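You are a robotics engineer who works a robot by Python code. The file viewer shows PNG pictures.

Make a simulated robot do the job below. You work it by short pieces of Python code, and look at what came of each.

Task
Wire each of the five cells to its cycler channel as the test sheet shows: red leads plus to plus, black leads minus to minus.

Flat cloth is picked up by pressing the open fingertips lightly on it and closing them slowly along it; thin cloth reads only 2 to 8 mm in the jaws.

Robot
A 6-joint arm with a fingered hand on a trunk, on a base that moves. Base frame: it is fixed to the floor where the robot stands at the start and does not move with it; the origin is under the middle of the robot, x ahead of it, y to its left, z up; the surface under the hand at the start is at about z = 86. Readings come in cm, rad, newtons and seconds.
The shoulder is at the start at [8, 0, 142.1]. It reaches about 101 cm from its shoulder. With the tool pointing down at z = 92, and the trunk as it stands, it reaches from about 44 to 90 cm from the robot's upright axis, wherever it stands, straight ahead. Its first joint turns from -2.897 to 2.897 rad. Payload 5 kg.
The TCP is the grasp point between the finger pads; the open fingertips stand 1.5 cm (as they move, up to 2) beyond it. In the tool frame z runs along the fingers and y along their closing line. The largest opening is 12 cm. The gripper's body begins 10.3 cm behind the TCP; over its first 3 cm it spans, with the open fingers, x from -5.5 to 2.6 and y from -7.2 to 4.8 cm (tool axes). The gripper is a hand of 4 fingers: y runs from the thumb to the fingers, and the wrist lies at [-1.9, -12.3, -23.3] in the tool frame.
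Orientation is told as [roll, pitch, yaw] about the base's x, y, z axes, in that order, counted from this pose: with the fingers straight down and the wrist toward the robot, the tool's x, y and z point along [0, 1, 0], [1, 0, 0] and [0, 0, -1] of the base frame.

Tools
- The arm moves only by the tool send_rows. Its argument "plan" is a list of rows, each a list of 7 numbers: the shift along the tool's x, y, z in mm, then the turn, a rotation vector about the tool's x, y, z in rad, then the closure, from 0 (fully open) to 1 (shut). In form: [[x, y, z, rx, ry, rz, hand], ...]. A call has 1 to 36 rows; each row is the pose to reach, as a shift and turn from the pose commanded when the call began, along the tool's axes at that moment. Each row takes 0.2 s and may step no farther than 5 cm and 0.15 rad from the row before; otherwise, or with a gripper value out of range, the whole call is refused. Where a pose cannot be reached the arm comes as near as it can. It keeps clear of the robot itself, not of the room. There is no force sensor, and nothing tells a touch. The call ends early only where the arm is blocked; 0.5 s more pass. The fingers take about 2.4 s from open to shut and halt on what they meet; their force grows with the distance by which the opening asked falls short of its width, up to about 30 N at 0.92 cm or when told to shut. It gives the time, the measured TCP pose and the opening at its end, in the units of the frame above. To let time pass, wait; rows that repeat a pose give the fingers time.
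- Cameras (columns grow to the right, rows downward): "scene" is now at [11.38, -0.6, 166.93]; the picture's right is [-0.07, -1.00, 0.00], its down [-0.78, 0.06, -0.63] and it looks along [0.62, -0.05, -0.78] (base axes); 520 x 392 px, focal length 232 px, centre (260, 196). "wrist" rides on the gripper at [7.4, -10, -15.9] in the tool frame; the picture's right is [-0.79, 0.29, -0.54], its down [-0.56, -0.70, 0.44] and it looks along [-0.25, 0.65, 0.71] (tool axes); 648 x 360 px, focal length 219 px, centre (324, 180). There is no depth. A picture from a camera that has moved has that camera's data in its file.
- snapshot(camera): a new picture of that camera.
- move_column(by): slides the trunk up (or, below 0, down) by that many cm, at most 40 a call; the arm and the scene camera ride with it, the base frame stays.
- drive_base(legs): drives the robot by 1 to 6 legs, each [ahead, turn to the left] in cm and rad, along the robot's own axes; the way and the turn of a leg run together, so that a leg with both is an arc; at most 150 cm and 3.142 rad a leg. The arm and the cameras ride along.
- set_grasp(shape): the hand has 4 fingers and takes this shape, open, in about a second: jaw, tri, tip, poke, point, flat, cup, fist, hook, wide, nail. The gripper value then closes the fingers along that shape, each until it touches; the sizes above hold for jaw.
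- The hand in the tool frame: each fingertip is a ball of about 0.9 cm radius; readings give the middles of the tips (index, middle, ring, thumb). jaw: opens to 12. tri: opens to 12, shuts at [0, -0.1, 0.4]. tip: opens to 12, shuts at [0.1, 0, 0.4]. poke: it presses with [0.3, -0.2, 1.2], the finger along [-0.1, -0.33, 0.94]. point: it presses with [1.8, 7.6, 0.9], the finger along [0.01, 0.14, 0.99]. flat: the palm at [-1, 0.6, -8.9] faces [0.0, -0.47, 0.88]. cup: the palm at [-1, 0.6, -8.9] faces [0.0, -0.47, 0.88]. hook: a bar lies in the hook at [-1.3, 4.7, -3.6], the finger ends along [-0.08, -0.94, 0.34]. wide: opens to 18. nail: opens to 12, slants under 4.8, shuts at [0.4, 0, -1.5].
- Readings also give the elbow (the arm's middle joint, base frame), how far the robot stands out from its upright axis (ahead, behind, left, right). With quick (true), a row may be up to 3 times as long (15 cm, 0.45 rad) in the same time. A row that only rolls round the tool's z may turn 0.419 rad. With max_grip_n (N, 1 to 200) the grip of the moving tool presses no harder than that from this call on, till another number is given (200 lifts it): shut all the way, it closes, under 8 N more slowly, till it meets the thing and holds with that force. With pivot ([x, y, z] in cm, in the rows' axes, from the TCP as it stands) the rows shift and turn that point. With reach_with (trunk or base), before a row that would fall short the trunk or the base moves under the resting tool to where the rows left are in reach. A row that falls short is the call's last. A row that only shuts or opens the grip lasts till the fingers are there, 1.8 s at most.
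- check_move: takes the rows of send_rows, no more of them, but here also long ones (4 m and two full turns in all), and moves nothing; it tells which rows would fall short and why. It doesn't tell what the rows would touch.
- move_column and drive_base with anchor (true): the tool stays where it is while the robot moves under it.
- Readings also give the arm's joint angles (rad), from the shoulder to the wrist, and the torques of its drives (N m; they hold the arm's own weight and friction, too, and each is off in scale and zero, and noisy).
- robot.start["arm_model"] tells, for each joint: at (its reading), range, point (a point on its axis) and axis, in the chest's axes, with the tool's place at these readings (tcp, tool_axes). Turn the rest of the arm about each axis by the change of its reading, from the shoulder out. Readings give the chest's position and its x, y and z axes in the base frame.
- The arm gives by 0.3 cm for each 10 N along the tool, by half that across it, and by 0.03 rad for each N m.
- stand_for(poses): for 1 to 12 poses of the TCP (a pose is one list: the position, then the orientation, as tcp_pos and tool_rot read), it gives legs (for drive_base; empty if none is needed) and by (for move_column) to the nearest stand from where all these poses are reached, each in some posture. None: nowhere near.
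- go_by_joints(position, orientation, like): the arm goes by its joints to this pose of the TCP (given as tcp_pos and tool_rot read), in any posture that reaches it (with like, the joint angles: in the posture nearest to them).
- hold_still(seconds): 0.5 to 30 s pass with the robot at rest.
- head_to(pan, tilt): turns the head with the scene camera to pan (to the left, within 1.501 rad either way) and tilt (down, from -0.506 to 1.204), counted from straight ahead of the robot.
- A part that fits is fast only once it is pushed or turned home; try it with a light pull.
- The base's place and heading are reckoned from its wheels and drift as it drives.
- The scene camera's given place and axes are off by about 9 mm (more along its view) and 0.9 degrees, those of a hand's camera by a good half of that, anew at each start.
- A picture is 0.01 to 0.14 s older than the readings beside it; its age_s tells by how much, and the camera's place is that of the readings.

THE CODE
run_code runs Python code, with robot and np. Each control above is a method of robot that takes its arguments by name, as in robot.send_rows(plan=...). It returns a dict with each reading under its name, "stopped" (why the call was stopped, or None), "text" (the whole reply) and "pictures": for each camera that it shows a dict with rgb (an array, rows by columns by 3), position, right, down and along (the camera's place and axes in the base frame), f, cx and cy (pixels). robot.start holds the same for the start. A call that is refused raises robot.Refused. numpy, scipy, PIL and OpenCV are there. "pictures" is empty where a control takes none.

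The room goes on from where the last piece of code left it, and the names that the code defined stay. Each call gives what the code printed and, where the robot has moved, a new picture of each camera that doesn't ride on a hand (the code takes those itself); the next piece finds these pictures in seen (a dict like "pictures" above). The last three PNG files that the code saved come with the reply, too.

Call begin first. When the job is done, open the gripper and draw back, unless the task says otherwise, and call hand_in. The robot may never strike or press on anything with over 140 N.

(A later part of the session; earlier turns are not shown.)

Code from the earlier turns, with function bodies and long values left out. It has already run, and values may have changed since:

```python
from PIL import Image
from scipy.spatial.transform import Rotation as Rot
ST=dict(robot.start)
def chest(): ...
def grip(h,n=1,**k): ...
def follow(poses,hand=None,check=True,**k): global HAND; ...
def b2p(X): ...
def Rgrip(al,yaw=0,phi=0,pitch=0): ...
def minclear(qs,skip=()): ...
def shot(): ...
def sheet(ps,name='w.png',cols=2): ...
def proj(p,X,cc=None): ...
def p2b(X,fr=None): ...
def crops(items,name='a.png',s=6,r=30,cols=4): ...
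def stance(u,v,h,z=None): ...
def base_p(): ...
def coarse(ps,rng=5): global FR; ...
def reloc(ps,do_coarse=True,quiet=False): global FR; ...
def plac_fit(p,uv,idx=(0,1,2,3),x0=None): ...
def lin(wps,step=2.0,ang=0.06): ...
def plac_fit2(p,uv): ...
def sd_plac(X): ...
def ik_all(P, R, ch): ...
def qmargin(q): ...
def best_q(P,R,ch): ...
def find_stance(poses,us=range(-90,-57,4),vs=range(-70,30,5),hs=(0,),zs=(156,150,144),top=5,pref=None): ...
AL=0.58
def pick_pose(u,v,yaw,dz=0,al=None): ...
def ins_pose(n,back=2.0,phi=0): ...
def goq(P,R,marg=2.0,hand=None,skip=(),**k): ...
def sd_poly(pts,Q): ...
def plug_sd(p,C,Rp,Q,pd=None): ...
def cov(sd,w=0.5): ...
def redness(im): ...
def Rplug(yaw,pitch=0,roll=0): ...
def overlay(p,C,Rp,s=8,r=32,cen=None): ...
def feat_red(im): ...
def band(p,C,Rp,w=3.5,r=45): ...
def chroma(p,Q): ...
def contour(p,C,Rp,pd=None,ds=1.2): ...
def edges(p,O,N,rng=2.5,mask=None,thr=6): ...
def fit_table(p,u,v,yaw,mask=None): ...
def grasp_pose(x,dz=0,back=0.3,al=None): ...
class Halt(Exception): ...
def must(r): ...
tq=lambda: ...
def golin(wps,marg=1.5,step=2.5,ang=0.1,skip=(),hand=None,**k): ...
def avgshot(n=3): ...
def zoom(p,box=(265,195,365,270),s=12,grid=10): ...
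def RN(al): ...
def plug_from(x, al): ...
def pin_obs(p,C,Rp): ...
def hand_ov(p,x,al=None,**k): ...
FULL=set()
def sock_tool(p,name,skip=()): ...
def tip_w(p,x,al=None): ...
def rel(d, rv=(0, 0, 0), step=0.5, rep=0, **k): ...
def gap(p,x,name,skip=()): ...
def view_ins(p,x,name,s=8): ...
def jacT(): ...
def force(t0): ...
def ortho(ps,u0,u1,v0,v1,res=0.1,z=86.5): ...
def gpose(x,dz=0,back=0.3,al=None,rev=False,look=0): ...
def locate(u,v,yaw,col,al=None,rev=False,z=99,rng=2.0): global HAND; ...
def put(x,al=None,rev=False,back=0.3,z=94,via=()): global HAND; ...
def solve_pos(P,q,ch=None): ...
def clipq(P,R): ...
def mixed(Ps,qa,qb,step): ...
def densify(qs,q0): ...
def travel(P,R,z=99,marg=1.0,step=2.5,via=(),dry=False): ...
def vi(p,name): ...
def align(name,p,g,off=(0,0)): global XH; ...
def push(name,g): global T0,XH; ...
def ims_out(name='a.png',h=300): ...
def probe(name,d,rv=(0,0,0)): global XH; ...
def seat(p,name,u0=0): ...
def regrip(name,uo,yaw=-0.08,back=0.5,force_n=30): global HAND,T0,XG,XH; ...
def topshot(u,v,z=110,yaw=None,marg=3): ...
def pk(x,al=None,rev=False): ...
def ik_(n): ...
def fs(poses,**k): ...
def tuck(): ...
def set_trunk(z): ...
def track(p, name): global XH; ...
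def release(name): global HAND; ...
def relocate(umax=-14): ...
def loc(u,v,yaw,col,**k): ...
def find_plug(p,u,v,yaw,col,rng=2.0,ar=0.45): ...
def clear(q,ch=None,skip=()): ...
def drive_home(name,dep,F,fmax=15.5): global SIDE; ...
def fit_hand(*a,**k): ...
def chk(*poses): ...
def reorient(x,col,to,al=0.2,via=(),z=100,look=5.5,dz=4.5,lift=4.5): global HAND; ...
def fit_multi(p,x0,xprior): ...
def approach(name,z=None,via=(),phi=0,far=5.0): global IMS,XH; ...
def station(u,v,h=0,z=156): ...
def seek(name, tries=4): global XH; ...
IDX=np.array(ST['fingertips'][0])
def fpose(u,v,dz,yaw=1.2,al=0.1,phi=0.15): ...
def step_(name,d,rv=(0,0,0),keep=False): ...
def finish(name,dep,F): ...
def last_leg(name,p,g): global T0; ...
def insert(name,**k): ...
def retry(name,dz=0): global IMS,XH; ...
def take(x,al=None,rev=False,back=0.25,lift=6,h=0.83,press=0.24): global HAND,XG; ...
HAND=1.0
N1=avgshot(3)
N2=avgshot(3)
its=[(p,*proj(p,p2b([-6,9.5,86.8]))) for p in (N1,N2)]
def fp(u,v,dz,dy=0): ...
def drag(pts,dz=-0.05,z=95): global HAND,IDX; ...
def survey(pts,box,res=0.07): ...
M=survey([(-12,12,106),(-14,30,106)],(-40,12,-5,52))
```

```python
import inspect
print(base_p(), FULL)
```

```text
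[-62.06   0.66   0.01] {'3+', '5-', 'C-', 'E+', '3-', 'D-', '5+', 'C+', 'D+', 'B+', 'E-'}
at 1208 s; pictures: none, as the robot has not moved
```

```python
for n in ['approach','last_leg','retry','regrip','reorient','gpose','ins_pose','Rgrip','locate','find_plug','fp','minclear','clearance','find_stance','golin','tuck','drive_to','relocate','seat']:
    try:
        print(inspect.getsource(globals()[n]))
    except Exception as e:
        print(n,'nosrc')
M=survey([(-14,30,108),(-16,12,108)],(-46,22,-20,56))
```

```text
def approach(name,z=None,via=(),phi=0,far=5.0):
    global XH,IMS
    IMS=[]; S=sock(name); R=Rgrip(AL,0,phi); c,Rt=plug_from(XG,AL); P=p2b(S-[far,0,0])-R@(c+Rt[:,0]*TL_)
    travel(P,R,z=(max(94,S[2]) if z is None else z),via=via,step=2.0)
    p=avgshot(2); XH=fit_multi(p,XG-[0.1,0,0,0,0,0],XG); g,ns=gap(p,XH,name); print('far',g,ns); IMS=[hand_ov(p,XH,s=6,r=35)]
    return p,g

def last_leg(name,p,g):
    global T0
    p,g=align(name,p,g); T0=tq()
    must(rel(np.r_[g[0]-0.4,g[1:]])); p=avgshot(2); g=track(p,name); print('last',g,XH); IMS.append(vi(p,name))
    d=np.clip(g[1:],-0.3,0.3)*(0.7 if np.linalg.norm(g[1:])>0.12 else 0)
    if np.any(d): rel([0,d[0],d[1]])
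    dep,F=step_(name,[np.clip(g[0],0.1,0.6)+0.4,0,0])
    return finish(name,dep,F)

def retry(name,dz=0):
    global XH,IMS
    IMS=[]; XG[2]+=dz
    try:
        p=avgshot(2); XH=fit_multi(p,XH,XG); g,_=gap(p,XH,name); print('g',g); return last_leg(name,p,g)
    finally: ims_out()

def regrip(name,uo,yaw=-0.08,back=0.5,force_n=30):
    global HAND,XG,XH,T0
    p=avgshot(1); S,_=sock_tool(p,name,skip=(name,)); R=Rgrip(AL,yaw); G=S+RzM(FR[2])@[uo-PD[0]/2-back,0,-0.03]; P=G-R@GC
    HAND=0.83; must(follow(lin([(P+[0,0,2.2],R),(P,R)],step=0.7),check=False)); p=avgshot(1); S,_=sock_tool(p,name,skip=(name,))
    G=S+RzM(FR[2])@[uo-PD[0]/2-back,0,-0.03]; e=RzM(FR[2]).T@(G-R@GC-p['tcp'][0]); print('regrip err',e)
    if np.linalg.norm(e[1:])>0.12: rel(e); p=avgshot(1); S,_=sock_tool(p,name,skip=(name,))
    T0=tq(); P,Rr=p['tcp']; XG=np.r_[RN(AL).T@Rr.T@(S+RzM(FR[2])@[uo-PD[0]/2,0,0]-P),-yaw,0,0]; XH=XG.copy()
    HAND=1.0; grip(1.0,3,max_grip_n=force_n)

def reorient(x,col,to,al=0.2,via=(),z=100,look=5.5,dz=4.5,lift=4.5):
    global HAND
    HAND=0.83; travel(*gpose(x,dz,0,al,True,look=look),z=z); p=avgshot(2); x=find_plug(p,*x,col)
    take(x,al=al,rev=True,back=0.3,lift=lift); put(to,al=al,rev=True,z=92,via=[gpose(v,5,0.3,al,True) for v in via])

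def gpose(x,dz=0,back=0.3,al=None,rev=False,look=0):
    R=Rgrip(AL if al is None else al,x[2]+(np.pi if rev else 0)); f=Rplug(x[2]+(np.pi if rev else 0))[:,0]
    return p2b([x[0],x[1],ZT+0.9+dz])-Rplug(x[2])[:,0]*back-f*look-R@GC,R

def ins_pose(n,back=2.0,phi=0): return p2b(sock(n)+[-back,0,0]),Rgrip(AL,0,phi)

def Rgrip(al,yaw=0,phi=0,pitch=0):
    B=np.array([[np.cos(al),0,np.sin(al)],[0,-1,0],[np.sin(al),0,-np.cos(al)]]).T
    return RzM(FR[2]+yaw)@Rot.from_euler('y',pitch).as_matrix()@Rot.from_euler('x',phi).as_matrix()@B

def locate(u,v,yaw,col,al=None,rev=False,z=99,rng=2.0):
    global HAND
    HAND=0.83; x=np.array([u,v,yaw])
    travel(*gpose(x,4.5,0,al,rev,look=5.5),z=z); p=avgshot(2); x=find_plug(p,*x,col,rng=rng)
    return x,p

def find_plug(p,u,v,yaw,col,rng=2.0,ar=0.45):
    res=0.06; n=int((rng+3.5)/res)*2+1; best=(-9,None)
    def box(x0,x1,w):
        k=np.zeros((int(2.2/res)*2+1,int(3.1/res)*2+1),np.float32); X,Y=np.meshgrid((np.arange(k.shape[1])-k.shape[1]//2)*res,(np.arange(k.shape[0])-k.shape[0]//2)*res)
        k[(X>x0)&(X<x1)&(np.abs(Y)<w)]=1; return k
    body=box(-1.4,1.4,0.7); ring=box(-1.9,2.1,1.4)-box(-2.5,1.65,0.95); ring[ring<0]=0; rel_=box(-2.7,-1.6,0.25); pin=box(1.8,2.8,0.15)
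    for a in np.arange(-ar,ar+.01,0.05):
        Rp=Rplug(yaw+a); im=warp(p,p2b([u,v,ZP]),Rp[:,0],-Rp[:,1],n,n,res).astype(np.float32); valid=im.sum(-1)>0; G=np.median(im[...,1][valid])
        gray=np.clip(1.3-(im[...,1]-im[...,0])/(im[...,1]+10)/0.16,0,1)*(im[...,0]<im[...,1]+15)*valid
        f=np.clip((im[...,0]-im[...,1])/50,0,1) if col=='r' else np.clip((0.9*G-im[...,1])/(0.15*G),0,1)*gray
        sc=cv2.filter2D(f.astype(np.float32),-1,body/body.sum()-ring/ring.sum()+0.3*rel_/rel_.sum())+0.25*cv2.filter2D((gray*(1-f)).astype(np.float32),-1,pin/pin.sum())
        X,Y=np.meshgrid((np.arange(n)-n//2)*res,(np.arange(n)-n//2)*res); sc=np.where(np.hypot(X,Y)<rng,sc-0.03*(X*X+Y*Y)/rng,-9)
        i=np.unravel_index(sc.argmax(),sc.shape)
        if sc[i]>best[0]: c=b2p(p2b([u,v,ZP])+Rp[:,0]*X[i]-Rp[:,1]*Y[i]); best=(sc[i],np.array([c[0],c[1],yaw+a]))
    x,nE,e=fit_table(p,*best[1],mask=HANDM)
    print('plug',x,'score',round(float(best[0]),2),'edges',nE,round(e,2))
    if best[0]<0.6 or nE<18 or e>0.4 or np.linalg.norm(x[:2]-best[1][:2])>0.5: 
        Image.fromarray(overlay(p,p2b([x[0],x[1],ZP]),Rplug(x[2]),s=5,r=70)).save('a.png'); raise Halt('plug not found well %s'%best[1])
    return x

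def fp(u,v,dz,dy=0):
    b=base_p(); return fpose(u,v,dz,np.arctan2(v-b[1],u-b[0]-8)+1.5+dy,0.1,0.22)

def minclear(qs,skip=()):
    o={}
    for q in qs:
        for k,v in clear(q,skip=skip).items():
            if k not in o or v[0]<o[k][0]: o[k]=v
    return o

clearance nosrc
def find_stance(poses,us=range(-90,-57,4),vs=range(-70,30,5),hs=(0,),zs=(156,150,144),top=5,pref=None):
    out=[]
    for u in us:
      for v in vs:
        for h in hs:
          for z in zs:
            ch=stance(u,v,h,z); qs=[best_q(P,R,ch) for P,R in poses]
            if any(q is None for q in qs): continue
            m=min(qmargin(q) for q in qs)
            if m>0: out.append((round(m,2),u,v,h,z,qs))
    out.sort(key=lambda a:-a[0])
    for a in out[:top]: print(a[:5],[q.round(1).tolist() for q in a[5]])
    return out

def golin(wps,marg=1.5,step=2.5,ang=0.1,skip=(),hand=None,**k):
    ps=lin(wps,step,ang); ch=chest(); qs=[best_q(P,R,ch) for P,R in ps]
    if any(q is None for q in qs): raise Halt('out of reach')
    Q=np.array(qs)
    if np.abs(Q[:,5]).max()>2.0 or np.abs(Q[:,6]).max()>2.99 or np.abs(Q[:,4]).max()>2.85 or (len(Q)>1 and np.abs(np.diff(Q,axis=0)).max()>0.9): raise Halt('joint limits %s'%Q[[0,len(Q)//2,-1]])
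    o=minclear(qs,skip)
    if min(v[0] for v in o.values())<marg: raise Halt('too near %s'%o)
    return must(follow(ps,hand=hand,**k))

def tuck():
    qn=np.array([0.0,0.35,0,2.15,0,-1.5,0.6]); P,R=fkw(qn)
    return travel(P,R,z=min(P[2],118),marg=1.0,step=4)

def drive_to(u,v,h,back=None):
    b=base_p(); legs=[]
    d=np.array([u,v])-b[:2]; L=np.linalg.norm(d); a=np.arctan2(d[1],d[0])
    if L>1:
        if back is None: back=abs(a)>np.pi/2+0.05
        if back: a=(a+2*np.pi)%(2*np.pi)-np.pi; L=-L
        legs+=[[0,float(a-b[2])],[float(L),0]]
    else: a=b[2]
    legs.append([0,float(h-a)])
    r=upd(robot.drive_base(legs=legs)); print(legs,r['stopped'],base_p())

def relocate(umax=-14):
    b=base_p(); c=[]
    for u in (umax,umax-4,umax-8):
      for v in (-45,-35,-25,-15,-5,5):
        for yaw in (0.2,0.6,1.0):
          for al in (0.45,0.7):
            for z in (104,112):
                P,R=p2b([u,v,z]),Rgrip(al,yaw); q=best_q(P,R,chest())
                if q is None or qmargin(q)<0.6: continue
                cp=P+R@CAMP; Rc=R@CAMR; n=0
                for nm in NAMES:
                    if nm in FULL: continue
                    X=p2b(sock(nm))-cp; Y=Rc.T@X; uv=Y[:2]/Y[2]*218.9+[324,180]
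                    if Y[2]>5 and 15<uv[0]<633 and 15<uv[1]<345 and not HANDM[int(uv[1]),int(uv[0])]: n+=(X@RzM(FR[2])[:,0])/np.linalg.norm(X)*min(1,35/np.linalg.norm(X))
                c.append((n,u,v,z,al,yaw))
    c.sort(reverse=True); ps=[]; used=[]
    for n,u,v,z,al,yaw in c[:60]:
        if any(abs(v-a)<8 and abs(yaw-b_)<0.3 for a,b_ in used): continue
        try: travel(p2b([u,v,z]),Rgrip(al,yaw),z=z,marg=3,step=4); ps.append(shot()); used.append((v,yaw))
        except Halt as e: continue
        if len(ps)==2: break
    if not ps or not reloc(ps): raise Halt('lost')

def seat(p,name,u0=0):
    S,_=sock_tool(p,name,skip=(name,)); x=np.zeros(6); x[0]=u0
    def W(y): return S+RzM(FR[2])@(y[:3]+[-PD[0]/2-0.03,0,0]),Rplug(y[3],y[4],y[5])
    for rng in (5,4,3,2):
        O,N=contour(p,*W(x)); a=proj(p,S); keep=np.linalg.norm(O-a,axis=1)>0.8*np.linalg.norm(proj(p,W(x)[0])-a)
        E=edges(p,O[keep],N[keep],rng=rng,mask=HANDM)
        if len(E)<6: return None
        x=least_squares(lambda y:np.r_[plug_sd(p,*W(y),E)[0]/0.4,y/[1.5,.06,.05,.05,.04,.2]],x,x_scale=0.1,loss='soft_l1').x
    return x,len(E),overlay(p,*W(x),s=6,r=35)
at 1211 s; pictures: scene, a.png
```

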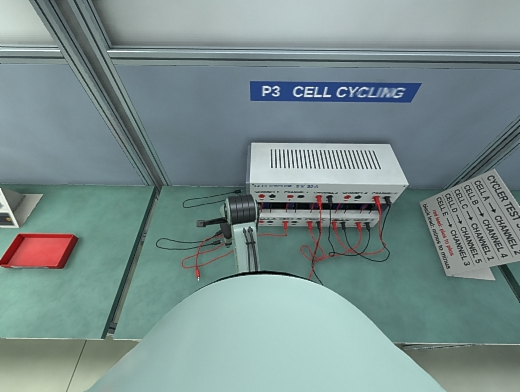

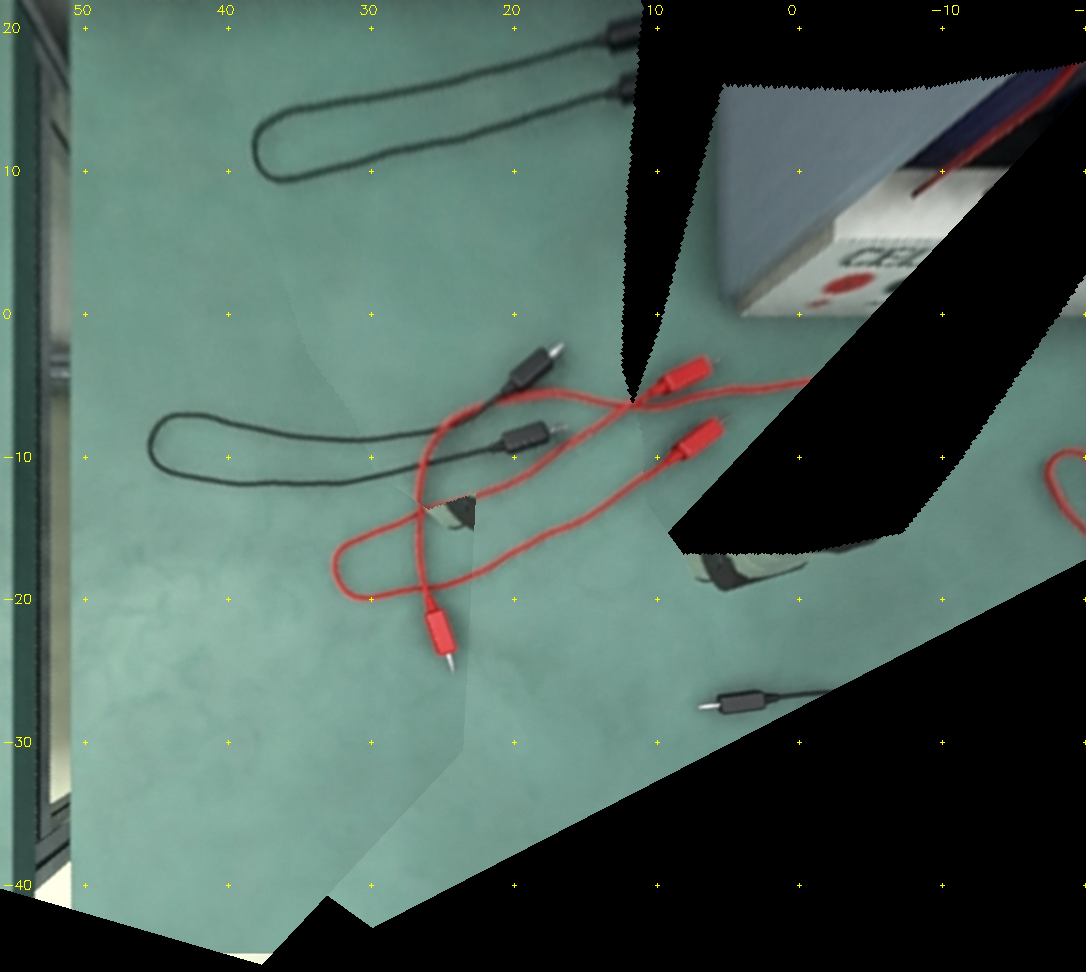

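```python
Image.fromarray(ortho(M[:1],-26,2,2,36,0.03)).save('a.png')
Image.fromarray(M[0]['rgb']).resize((1296,720),Image.LANCZOS).save('b.png')
Image.fromarray(M[1]['rgb']).resize((1296,720),Image.LANCZOS).save('c.png')
```

```text
at 1211 s; pictures: a.png, b.png, c.png
```

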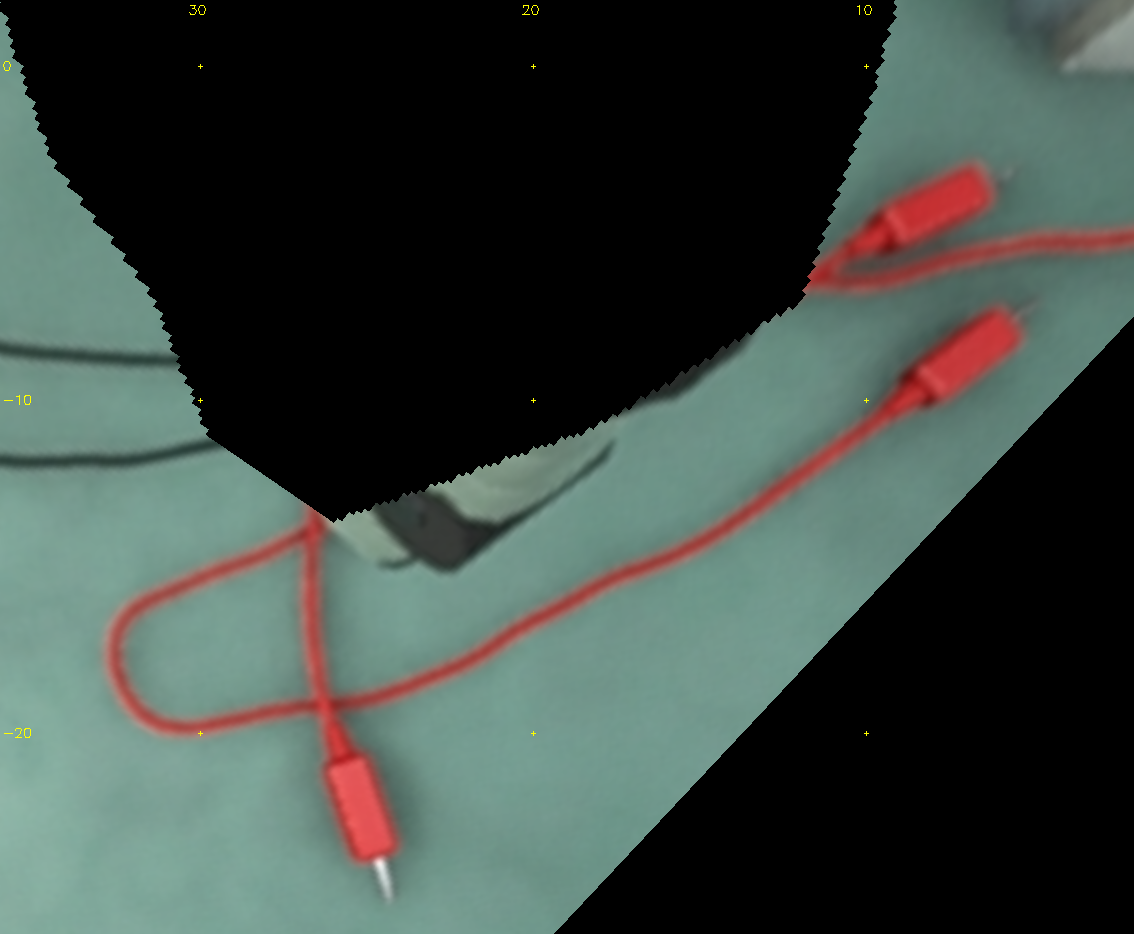

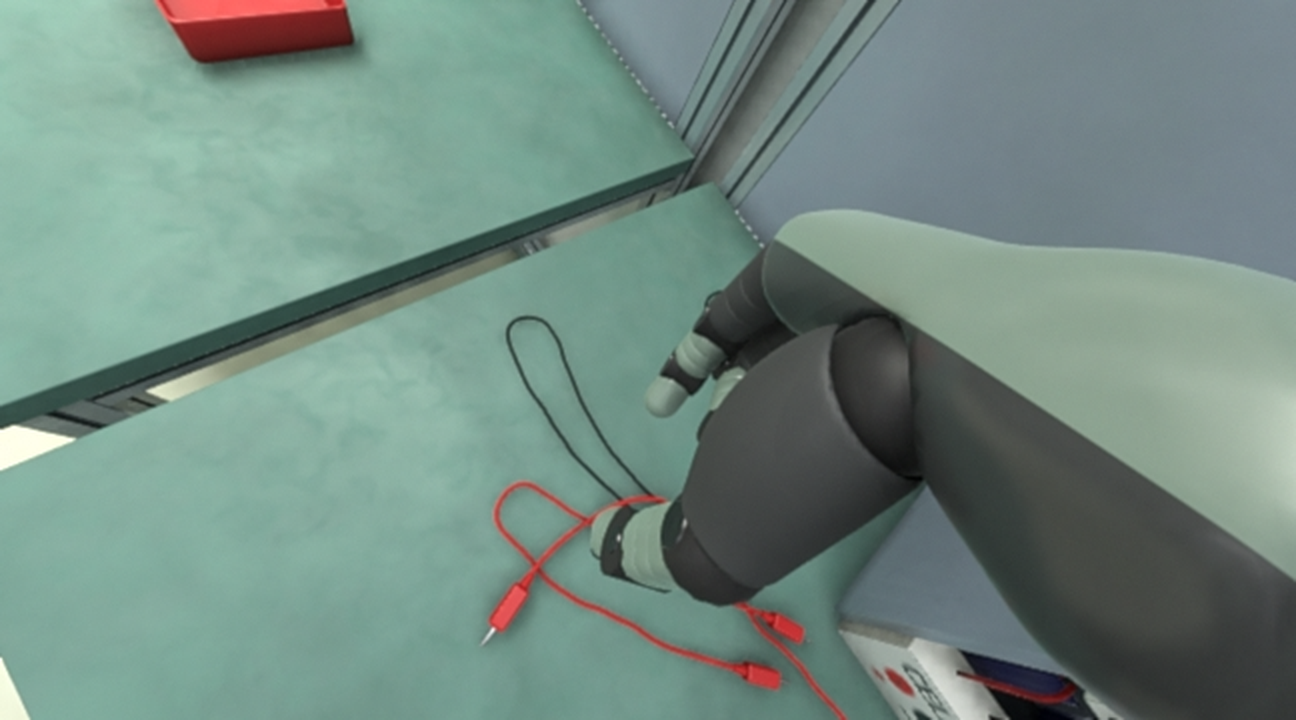

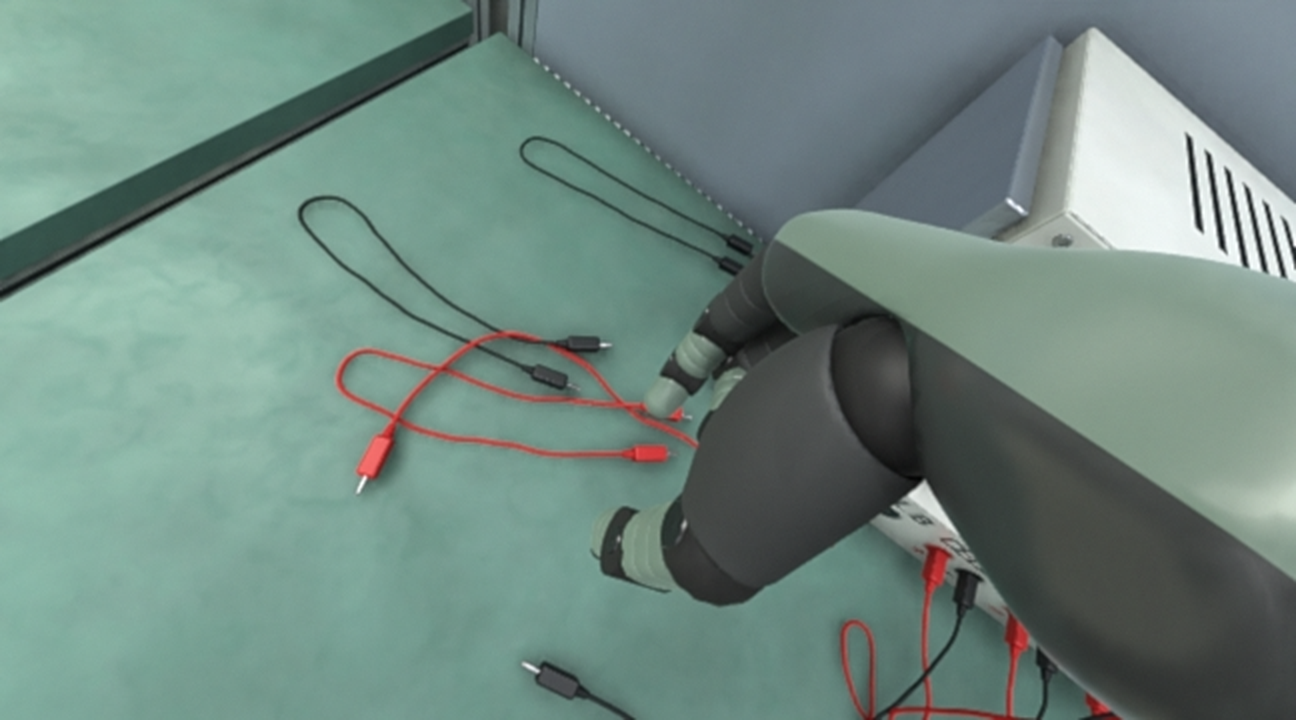

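```python
x=np.array([-22.3,25.2,3.45])
chk(*(pk(x)+ik_('4+')))
fs(pk(x)+ik_('4+'),us=range(-78,-57,4),vs=range(-40,15,5))
```

```text
(array([-0.34,  0.49,  0.72,  0.67, -1.72, -1.42]), np.float64(0.91), {})
(array([-0.33,  0.63,  0.6 ,  0.67, -1.74, -1.4 ]), np.float64(0.62), {})
(array([ 0.5 ,  0.17,  1.86, -0.34, -1.26,  1.24]), np.float64(2.99), {'cycler': (0.9, 'tip'), 'leads': (4.3, 'fing')})
(array([ 0.6 ,  0.03,  2.04, -0.27, -1.27,  1.15]), np.float64(2.04), {'leads': (5.6, 'fing')})
(np.float64(0.96), -58, -5, 0, 156) [[-0.5, 0.4, 0.8, 0.7, -1.7, -1.3], [0.4, 0.0, 2.0, -0.4, -1.3, 1.3]]
(np.float64(0.76), -58, 0, 0, 156) [[-0.4, 0.4, 0.9, 0.7, -1.8, -1.3], [0.5, 0.1, 2.0, -0.3, -1.3, 1.2]]
(np.float64(0.72), -62, 5, 0, 156) [[-0.3, 0.4, 0.8, 0.6, -1.8, -1.5], [0.6, 0.2, 1.8, -0.3, -1.2, 1.2]]
(np.float64(0.69), -62, -5, 0, 150) [[-0.4, 0.5, 0.9, 0.7, -1.8, -1.2], [0.4, 0.2, 2.0, -0.4, -1.5, 1.3]]
at 1211 s; pictures: none, as the robot has not moved
```

```python
x=loc(-22.3,25.2,3.45,'r',z=98); p=take(x)
```

```text
plug [-21.95  25.5    3.47] score 1.42 edges 48 0.11
gap 0.97 1.2 XG [ 0.62  0.09 -0.49] zraw -0.47 [0.2, 1.28, 0.33] [0.25, -1.39, 0.24]
at 1223 s; pictures: scene, c.png, b.png
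```

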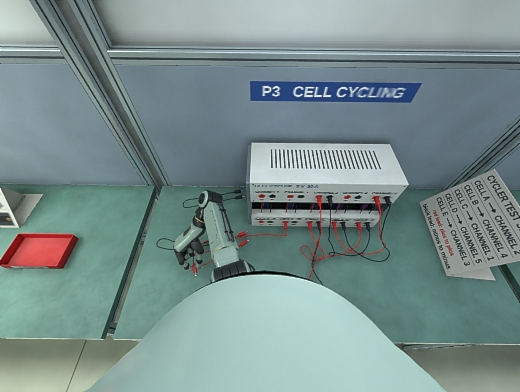

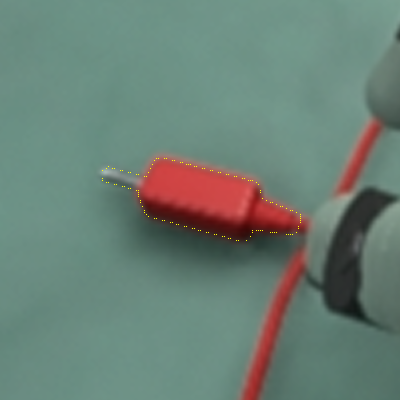

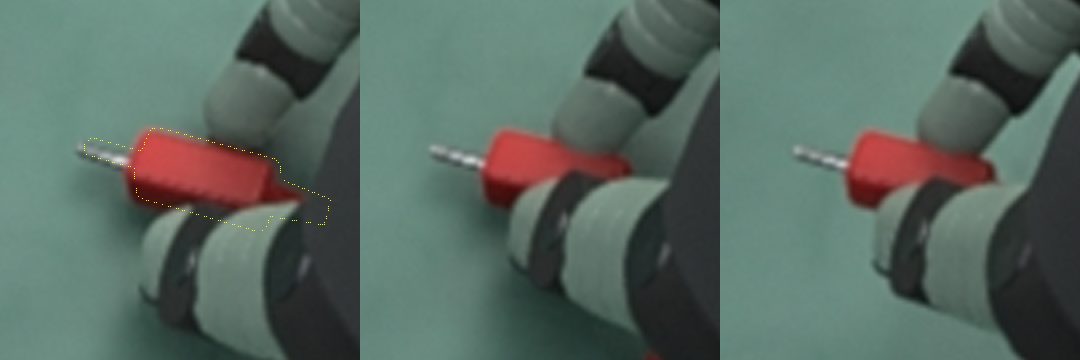

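```python
travel(p2b([-12,8,110]),Rgrip(AL,1.2),z=104,via=[[-13,22,106]],step=2.0)
p=shot(); Image.fromarray(p['rgb']).resize((1296,720),Image.LANCZOS).save('b.png'); print(ST['finger_gap'])
s=robot.snapshot(camera='scene')['pictures']['scene']; Image.fromarray(s['rgb'][170:310,130:340]).resize((1260,840),Image.LANCZOS).save('a.png')
```

```text
1.05
at 1231 s; pictures: scene, b.png, a.png
```

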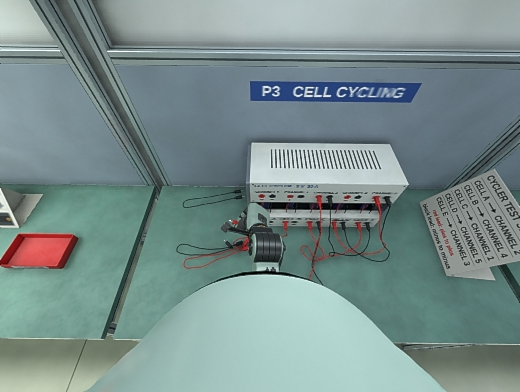

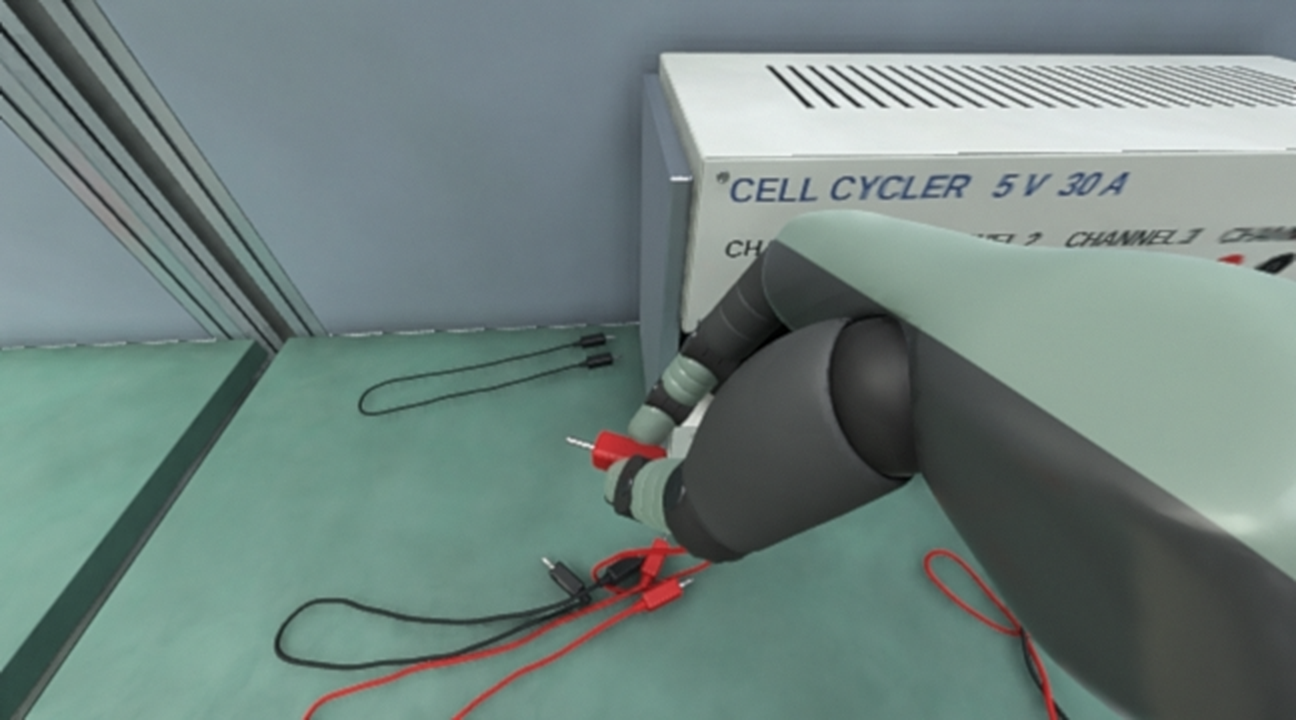

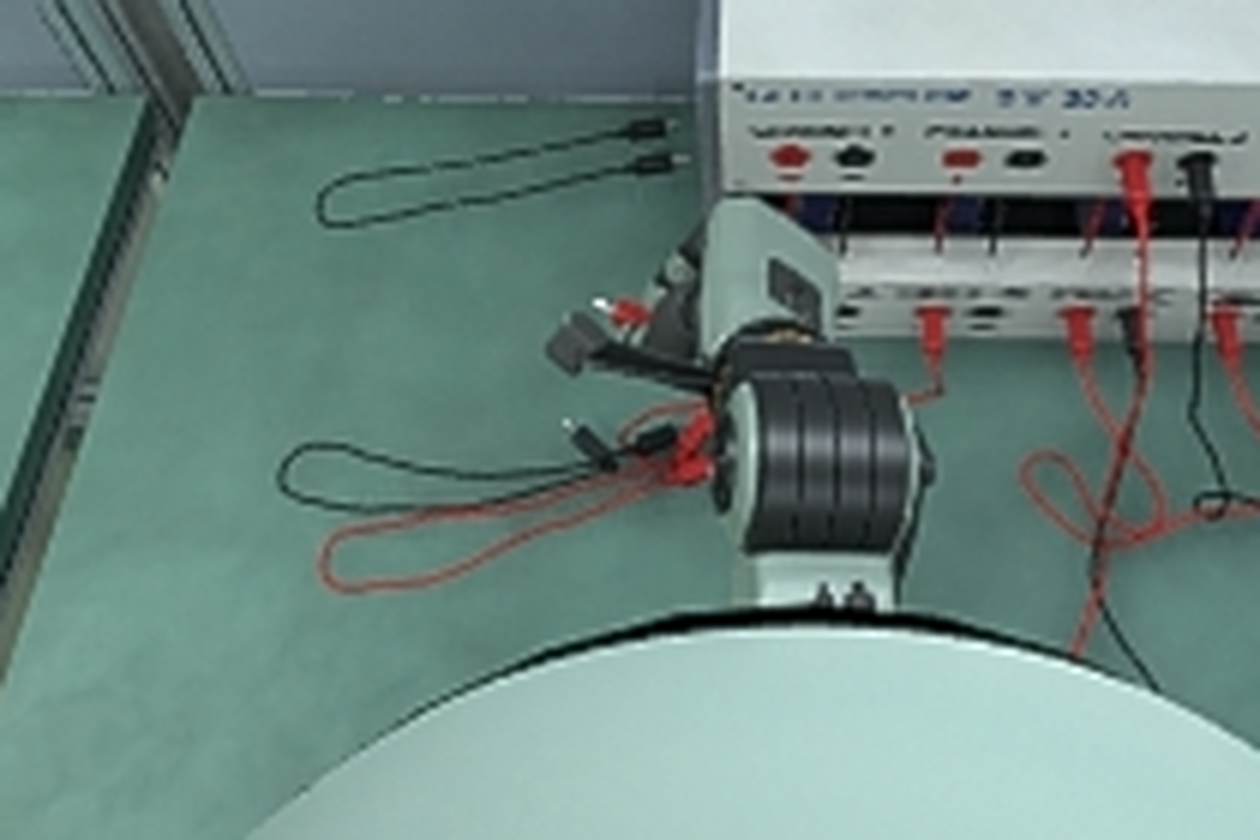

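```python
p=avgshot(3); Image.fromarray(zoom(p,(250,240,400,330),8,0)).save('a.png')
Image.fromarray(ortho([p],-20,4,-4,24,0.03)).save('b.png'); print(b2p(p['position']))
```

```text
[-22.38   9.42 127.36]
at 1232 s; pictures: scene, a.png, b.png
```

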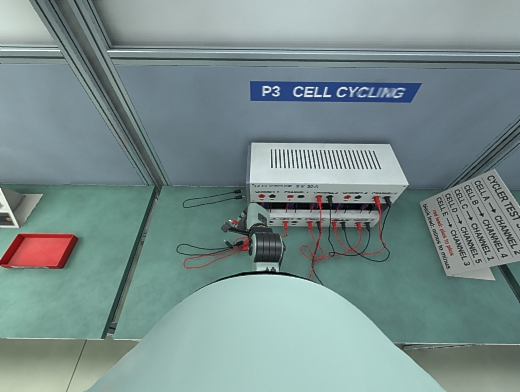

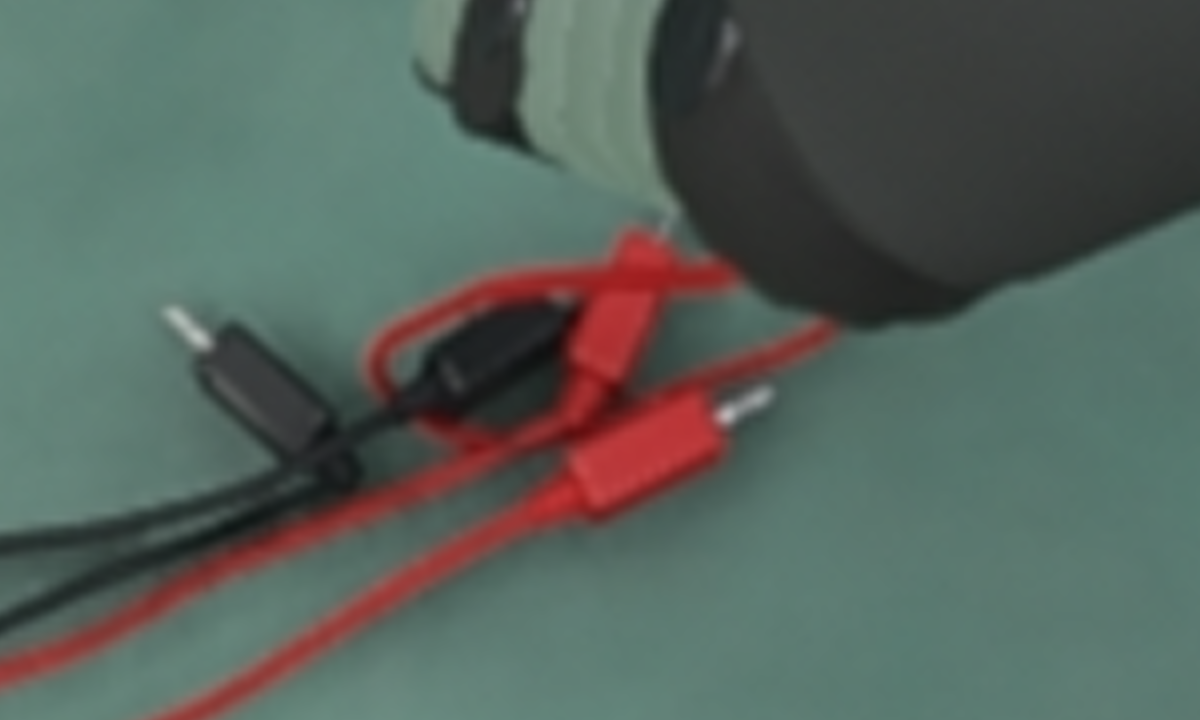

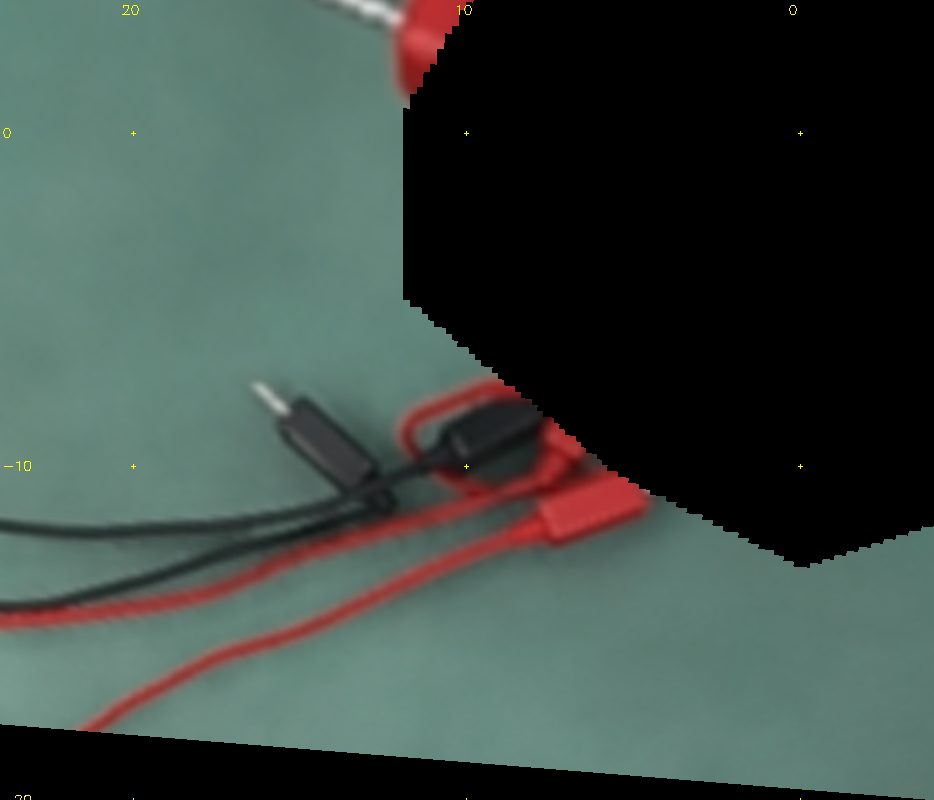

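```python
travel(p2b([-13,-14,111]),Rgrip(AL,0.7),z=110,step=1.6)
p=shot(); Image.fromarray(p['rgb']).resize((1296,720),Image.LANCZOS).save('b.png'); print(ST['finger_gap'])
s=robot.snapshot(camera='scene')['pictures']['scene']; Image.fromarray(s['rgb'][170:310,130:340]).resize((1260,840),Image.LANCZOS).save('a.png')
```

```text
1.07
at 1236 s; pictures: scene, b.png, a.png
```

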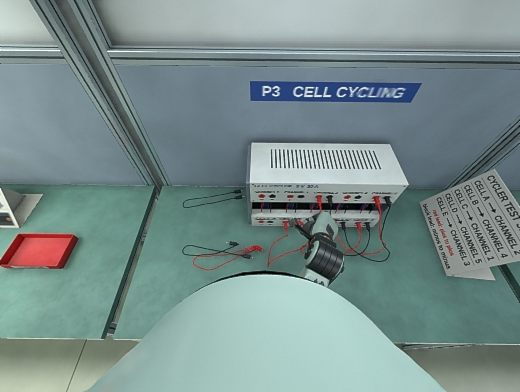

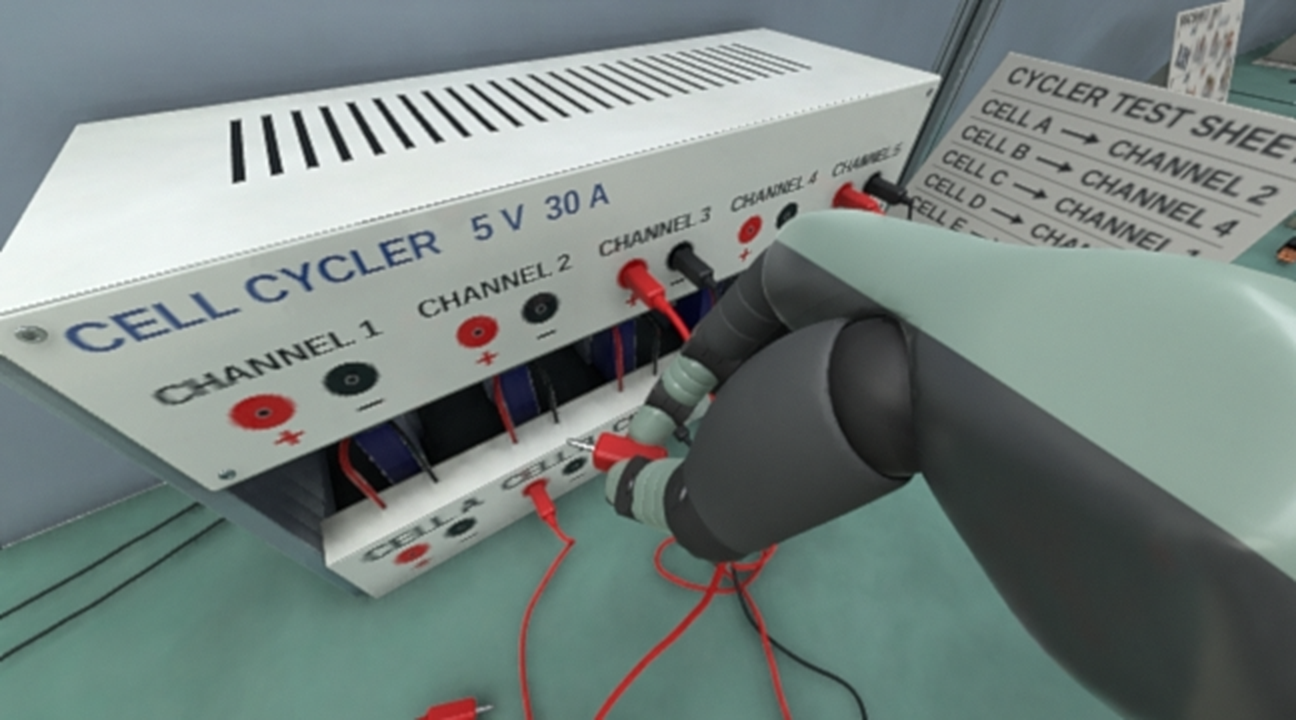

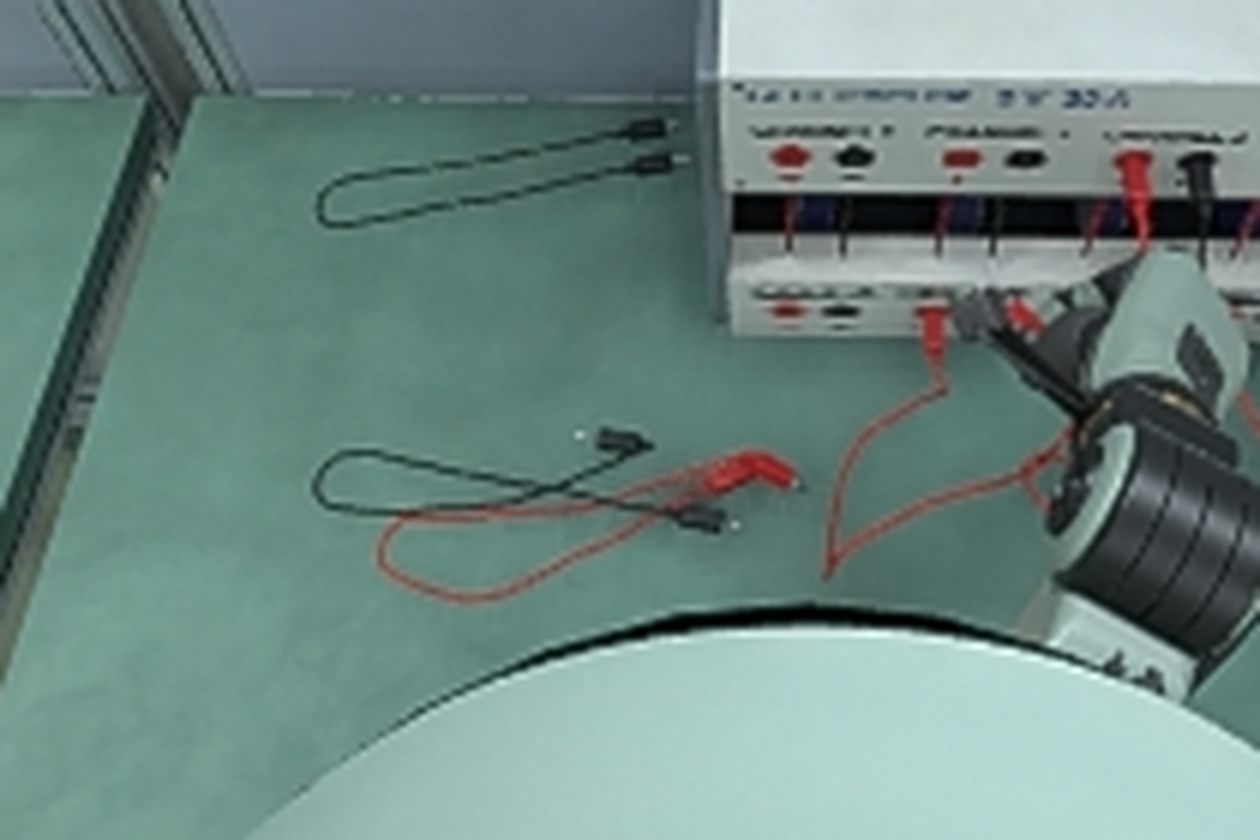

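```python
ok=insert('4+',z=110,via=[[-13,-28,110.5]]); print(ok)
if ok: rel([-9,0,2],step=2.5)
```

```text
inhand [ 0.67  0.02 -0.45 -0.   -0.03  0.02] 24.6
far [4.7  0.05 0.11] ['4+', '4-']
  inhand [ 0.786 -0.016 -0.428 -0.001 -0.018  0.01 ] nE 20 0 rms 0.24 yaw_f 0.062 mid [ 0.377  0.015 -0.219]
near [ 1.18  0.08 -0.07] ['4+', '4-']
last [ 0.45 -0.08  0.03] [ 0.7   0.18 -0.48  0.03 -0.01  0.03]
  d [0.85, 0.0, 0.0] depth 0.29 [-0.04 -0.06] tcp [ -3.23 -32.21 110.06] F [ 3.  0. -3.] yp [ 0.   -0.02] gap 1.03 
  d [0.25, 0.0, 0.0] depth 0.36 [-0.1  -0.13] tcp [ -3.12 -32.25 110.12] F [ 4. -0. -1.] yp [ 0.02 -0.01] gap 0.96 
  d [0.25, 0.0, 0.0] depth 0.61 [-0.03 -0.05] tcp [ -3.09 -32.28 110.01] F [ 4.  0. -2.] yp [ 0.01 -0.01] gap 0.96 
  d [0.4, 0.09, -0.07] depth 0.74 [-0.07 -0.09] tcp [ -2.73 -32.29 110.09] F [ 9.  1. -2.] yp [ 0.02 -0.02] gap 0.97 
  d [0.4, 0.09, -0.07] depth 0.92 [-0.01 -0.01] tcp [ -2.59 -32.38 110.08] F [12.  2. -3.] yp [ 0.01 -0.02] gap 0.97 
  d [0.1, 0.25, 0.0] depth 1.61 [-0.05 -0.09] tcp [ -2.51 -31.97 110.  ] F [12.  2. -5.] yp [ 0.01 -0.03] gap 0.97 
  d [0.35, -0.1, 0.0] depth 1.58 [-0.06 -0.08] tcp [ -2.2  -32.12 110.08] F [14.  0. -6.] yp [ 0.02 -0.02] gap 0.97 
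  d [0.35, -0.1, 0.0] depth 1.53 [-0.1  -0.22] tcp [ -1.96 -32.08 110.2 ] F [19.  0. -7.] yp [ 0.02 -0.03] gap 0.97 
SEAT 4+ [-0.11  0.03 -0.01 -0.02 -0.01  0.06] 28
-0.11383899442481267
at 1259 s; pictures: scene, a.png
```

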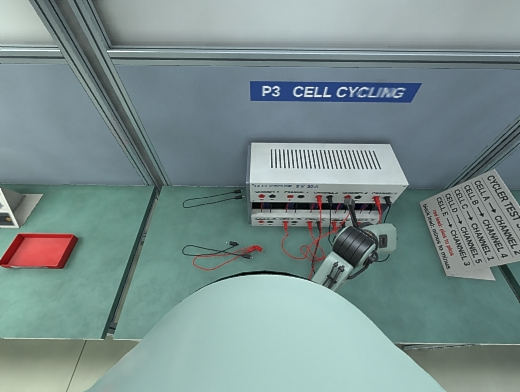

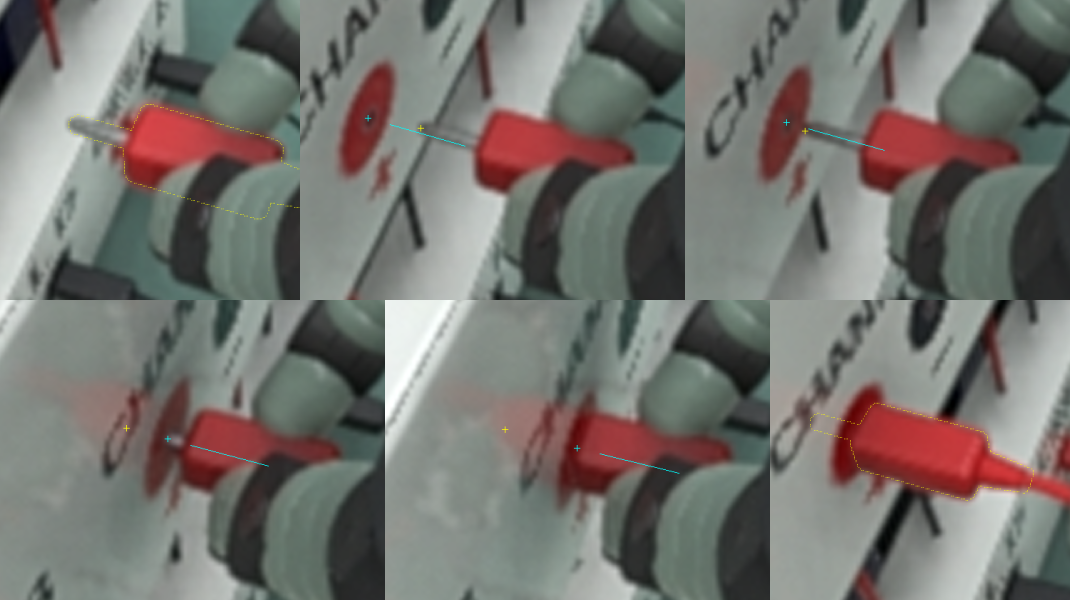

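```python
travel(p2b([-17,-15,112]),Rgrip(0.3,0.9,0.1),z=112,step=3.5)
M=survey([(-13,4,104),(-20,-12,106)],(-40,6,-30,36),0.06)
Image.fromarray(M[0]['rgb']).resize((1296,720),Image.LANCZOS).save('b.png')
```

```text
at 1266 s; pictures: scene, a.png, b.png
```

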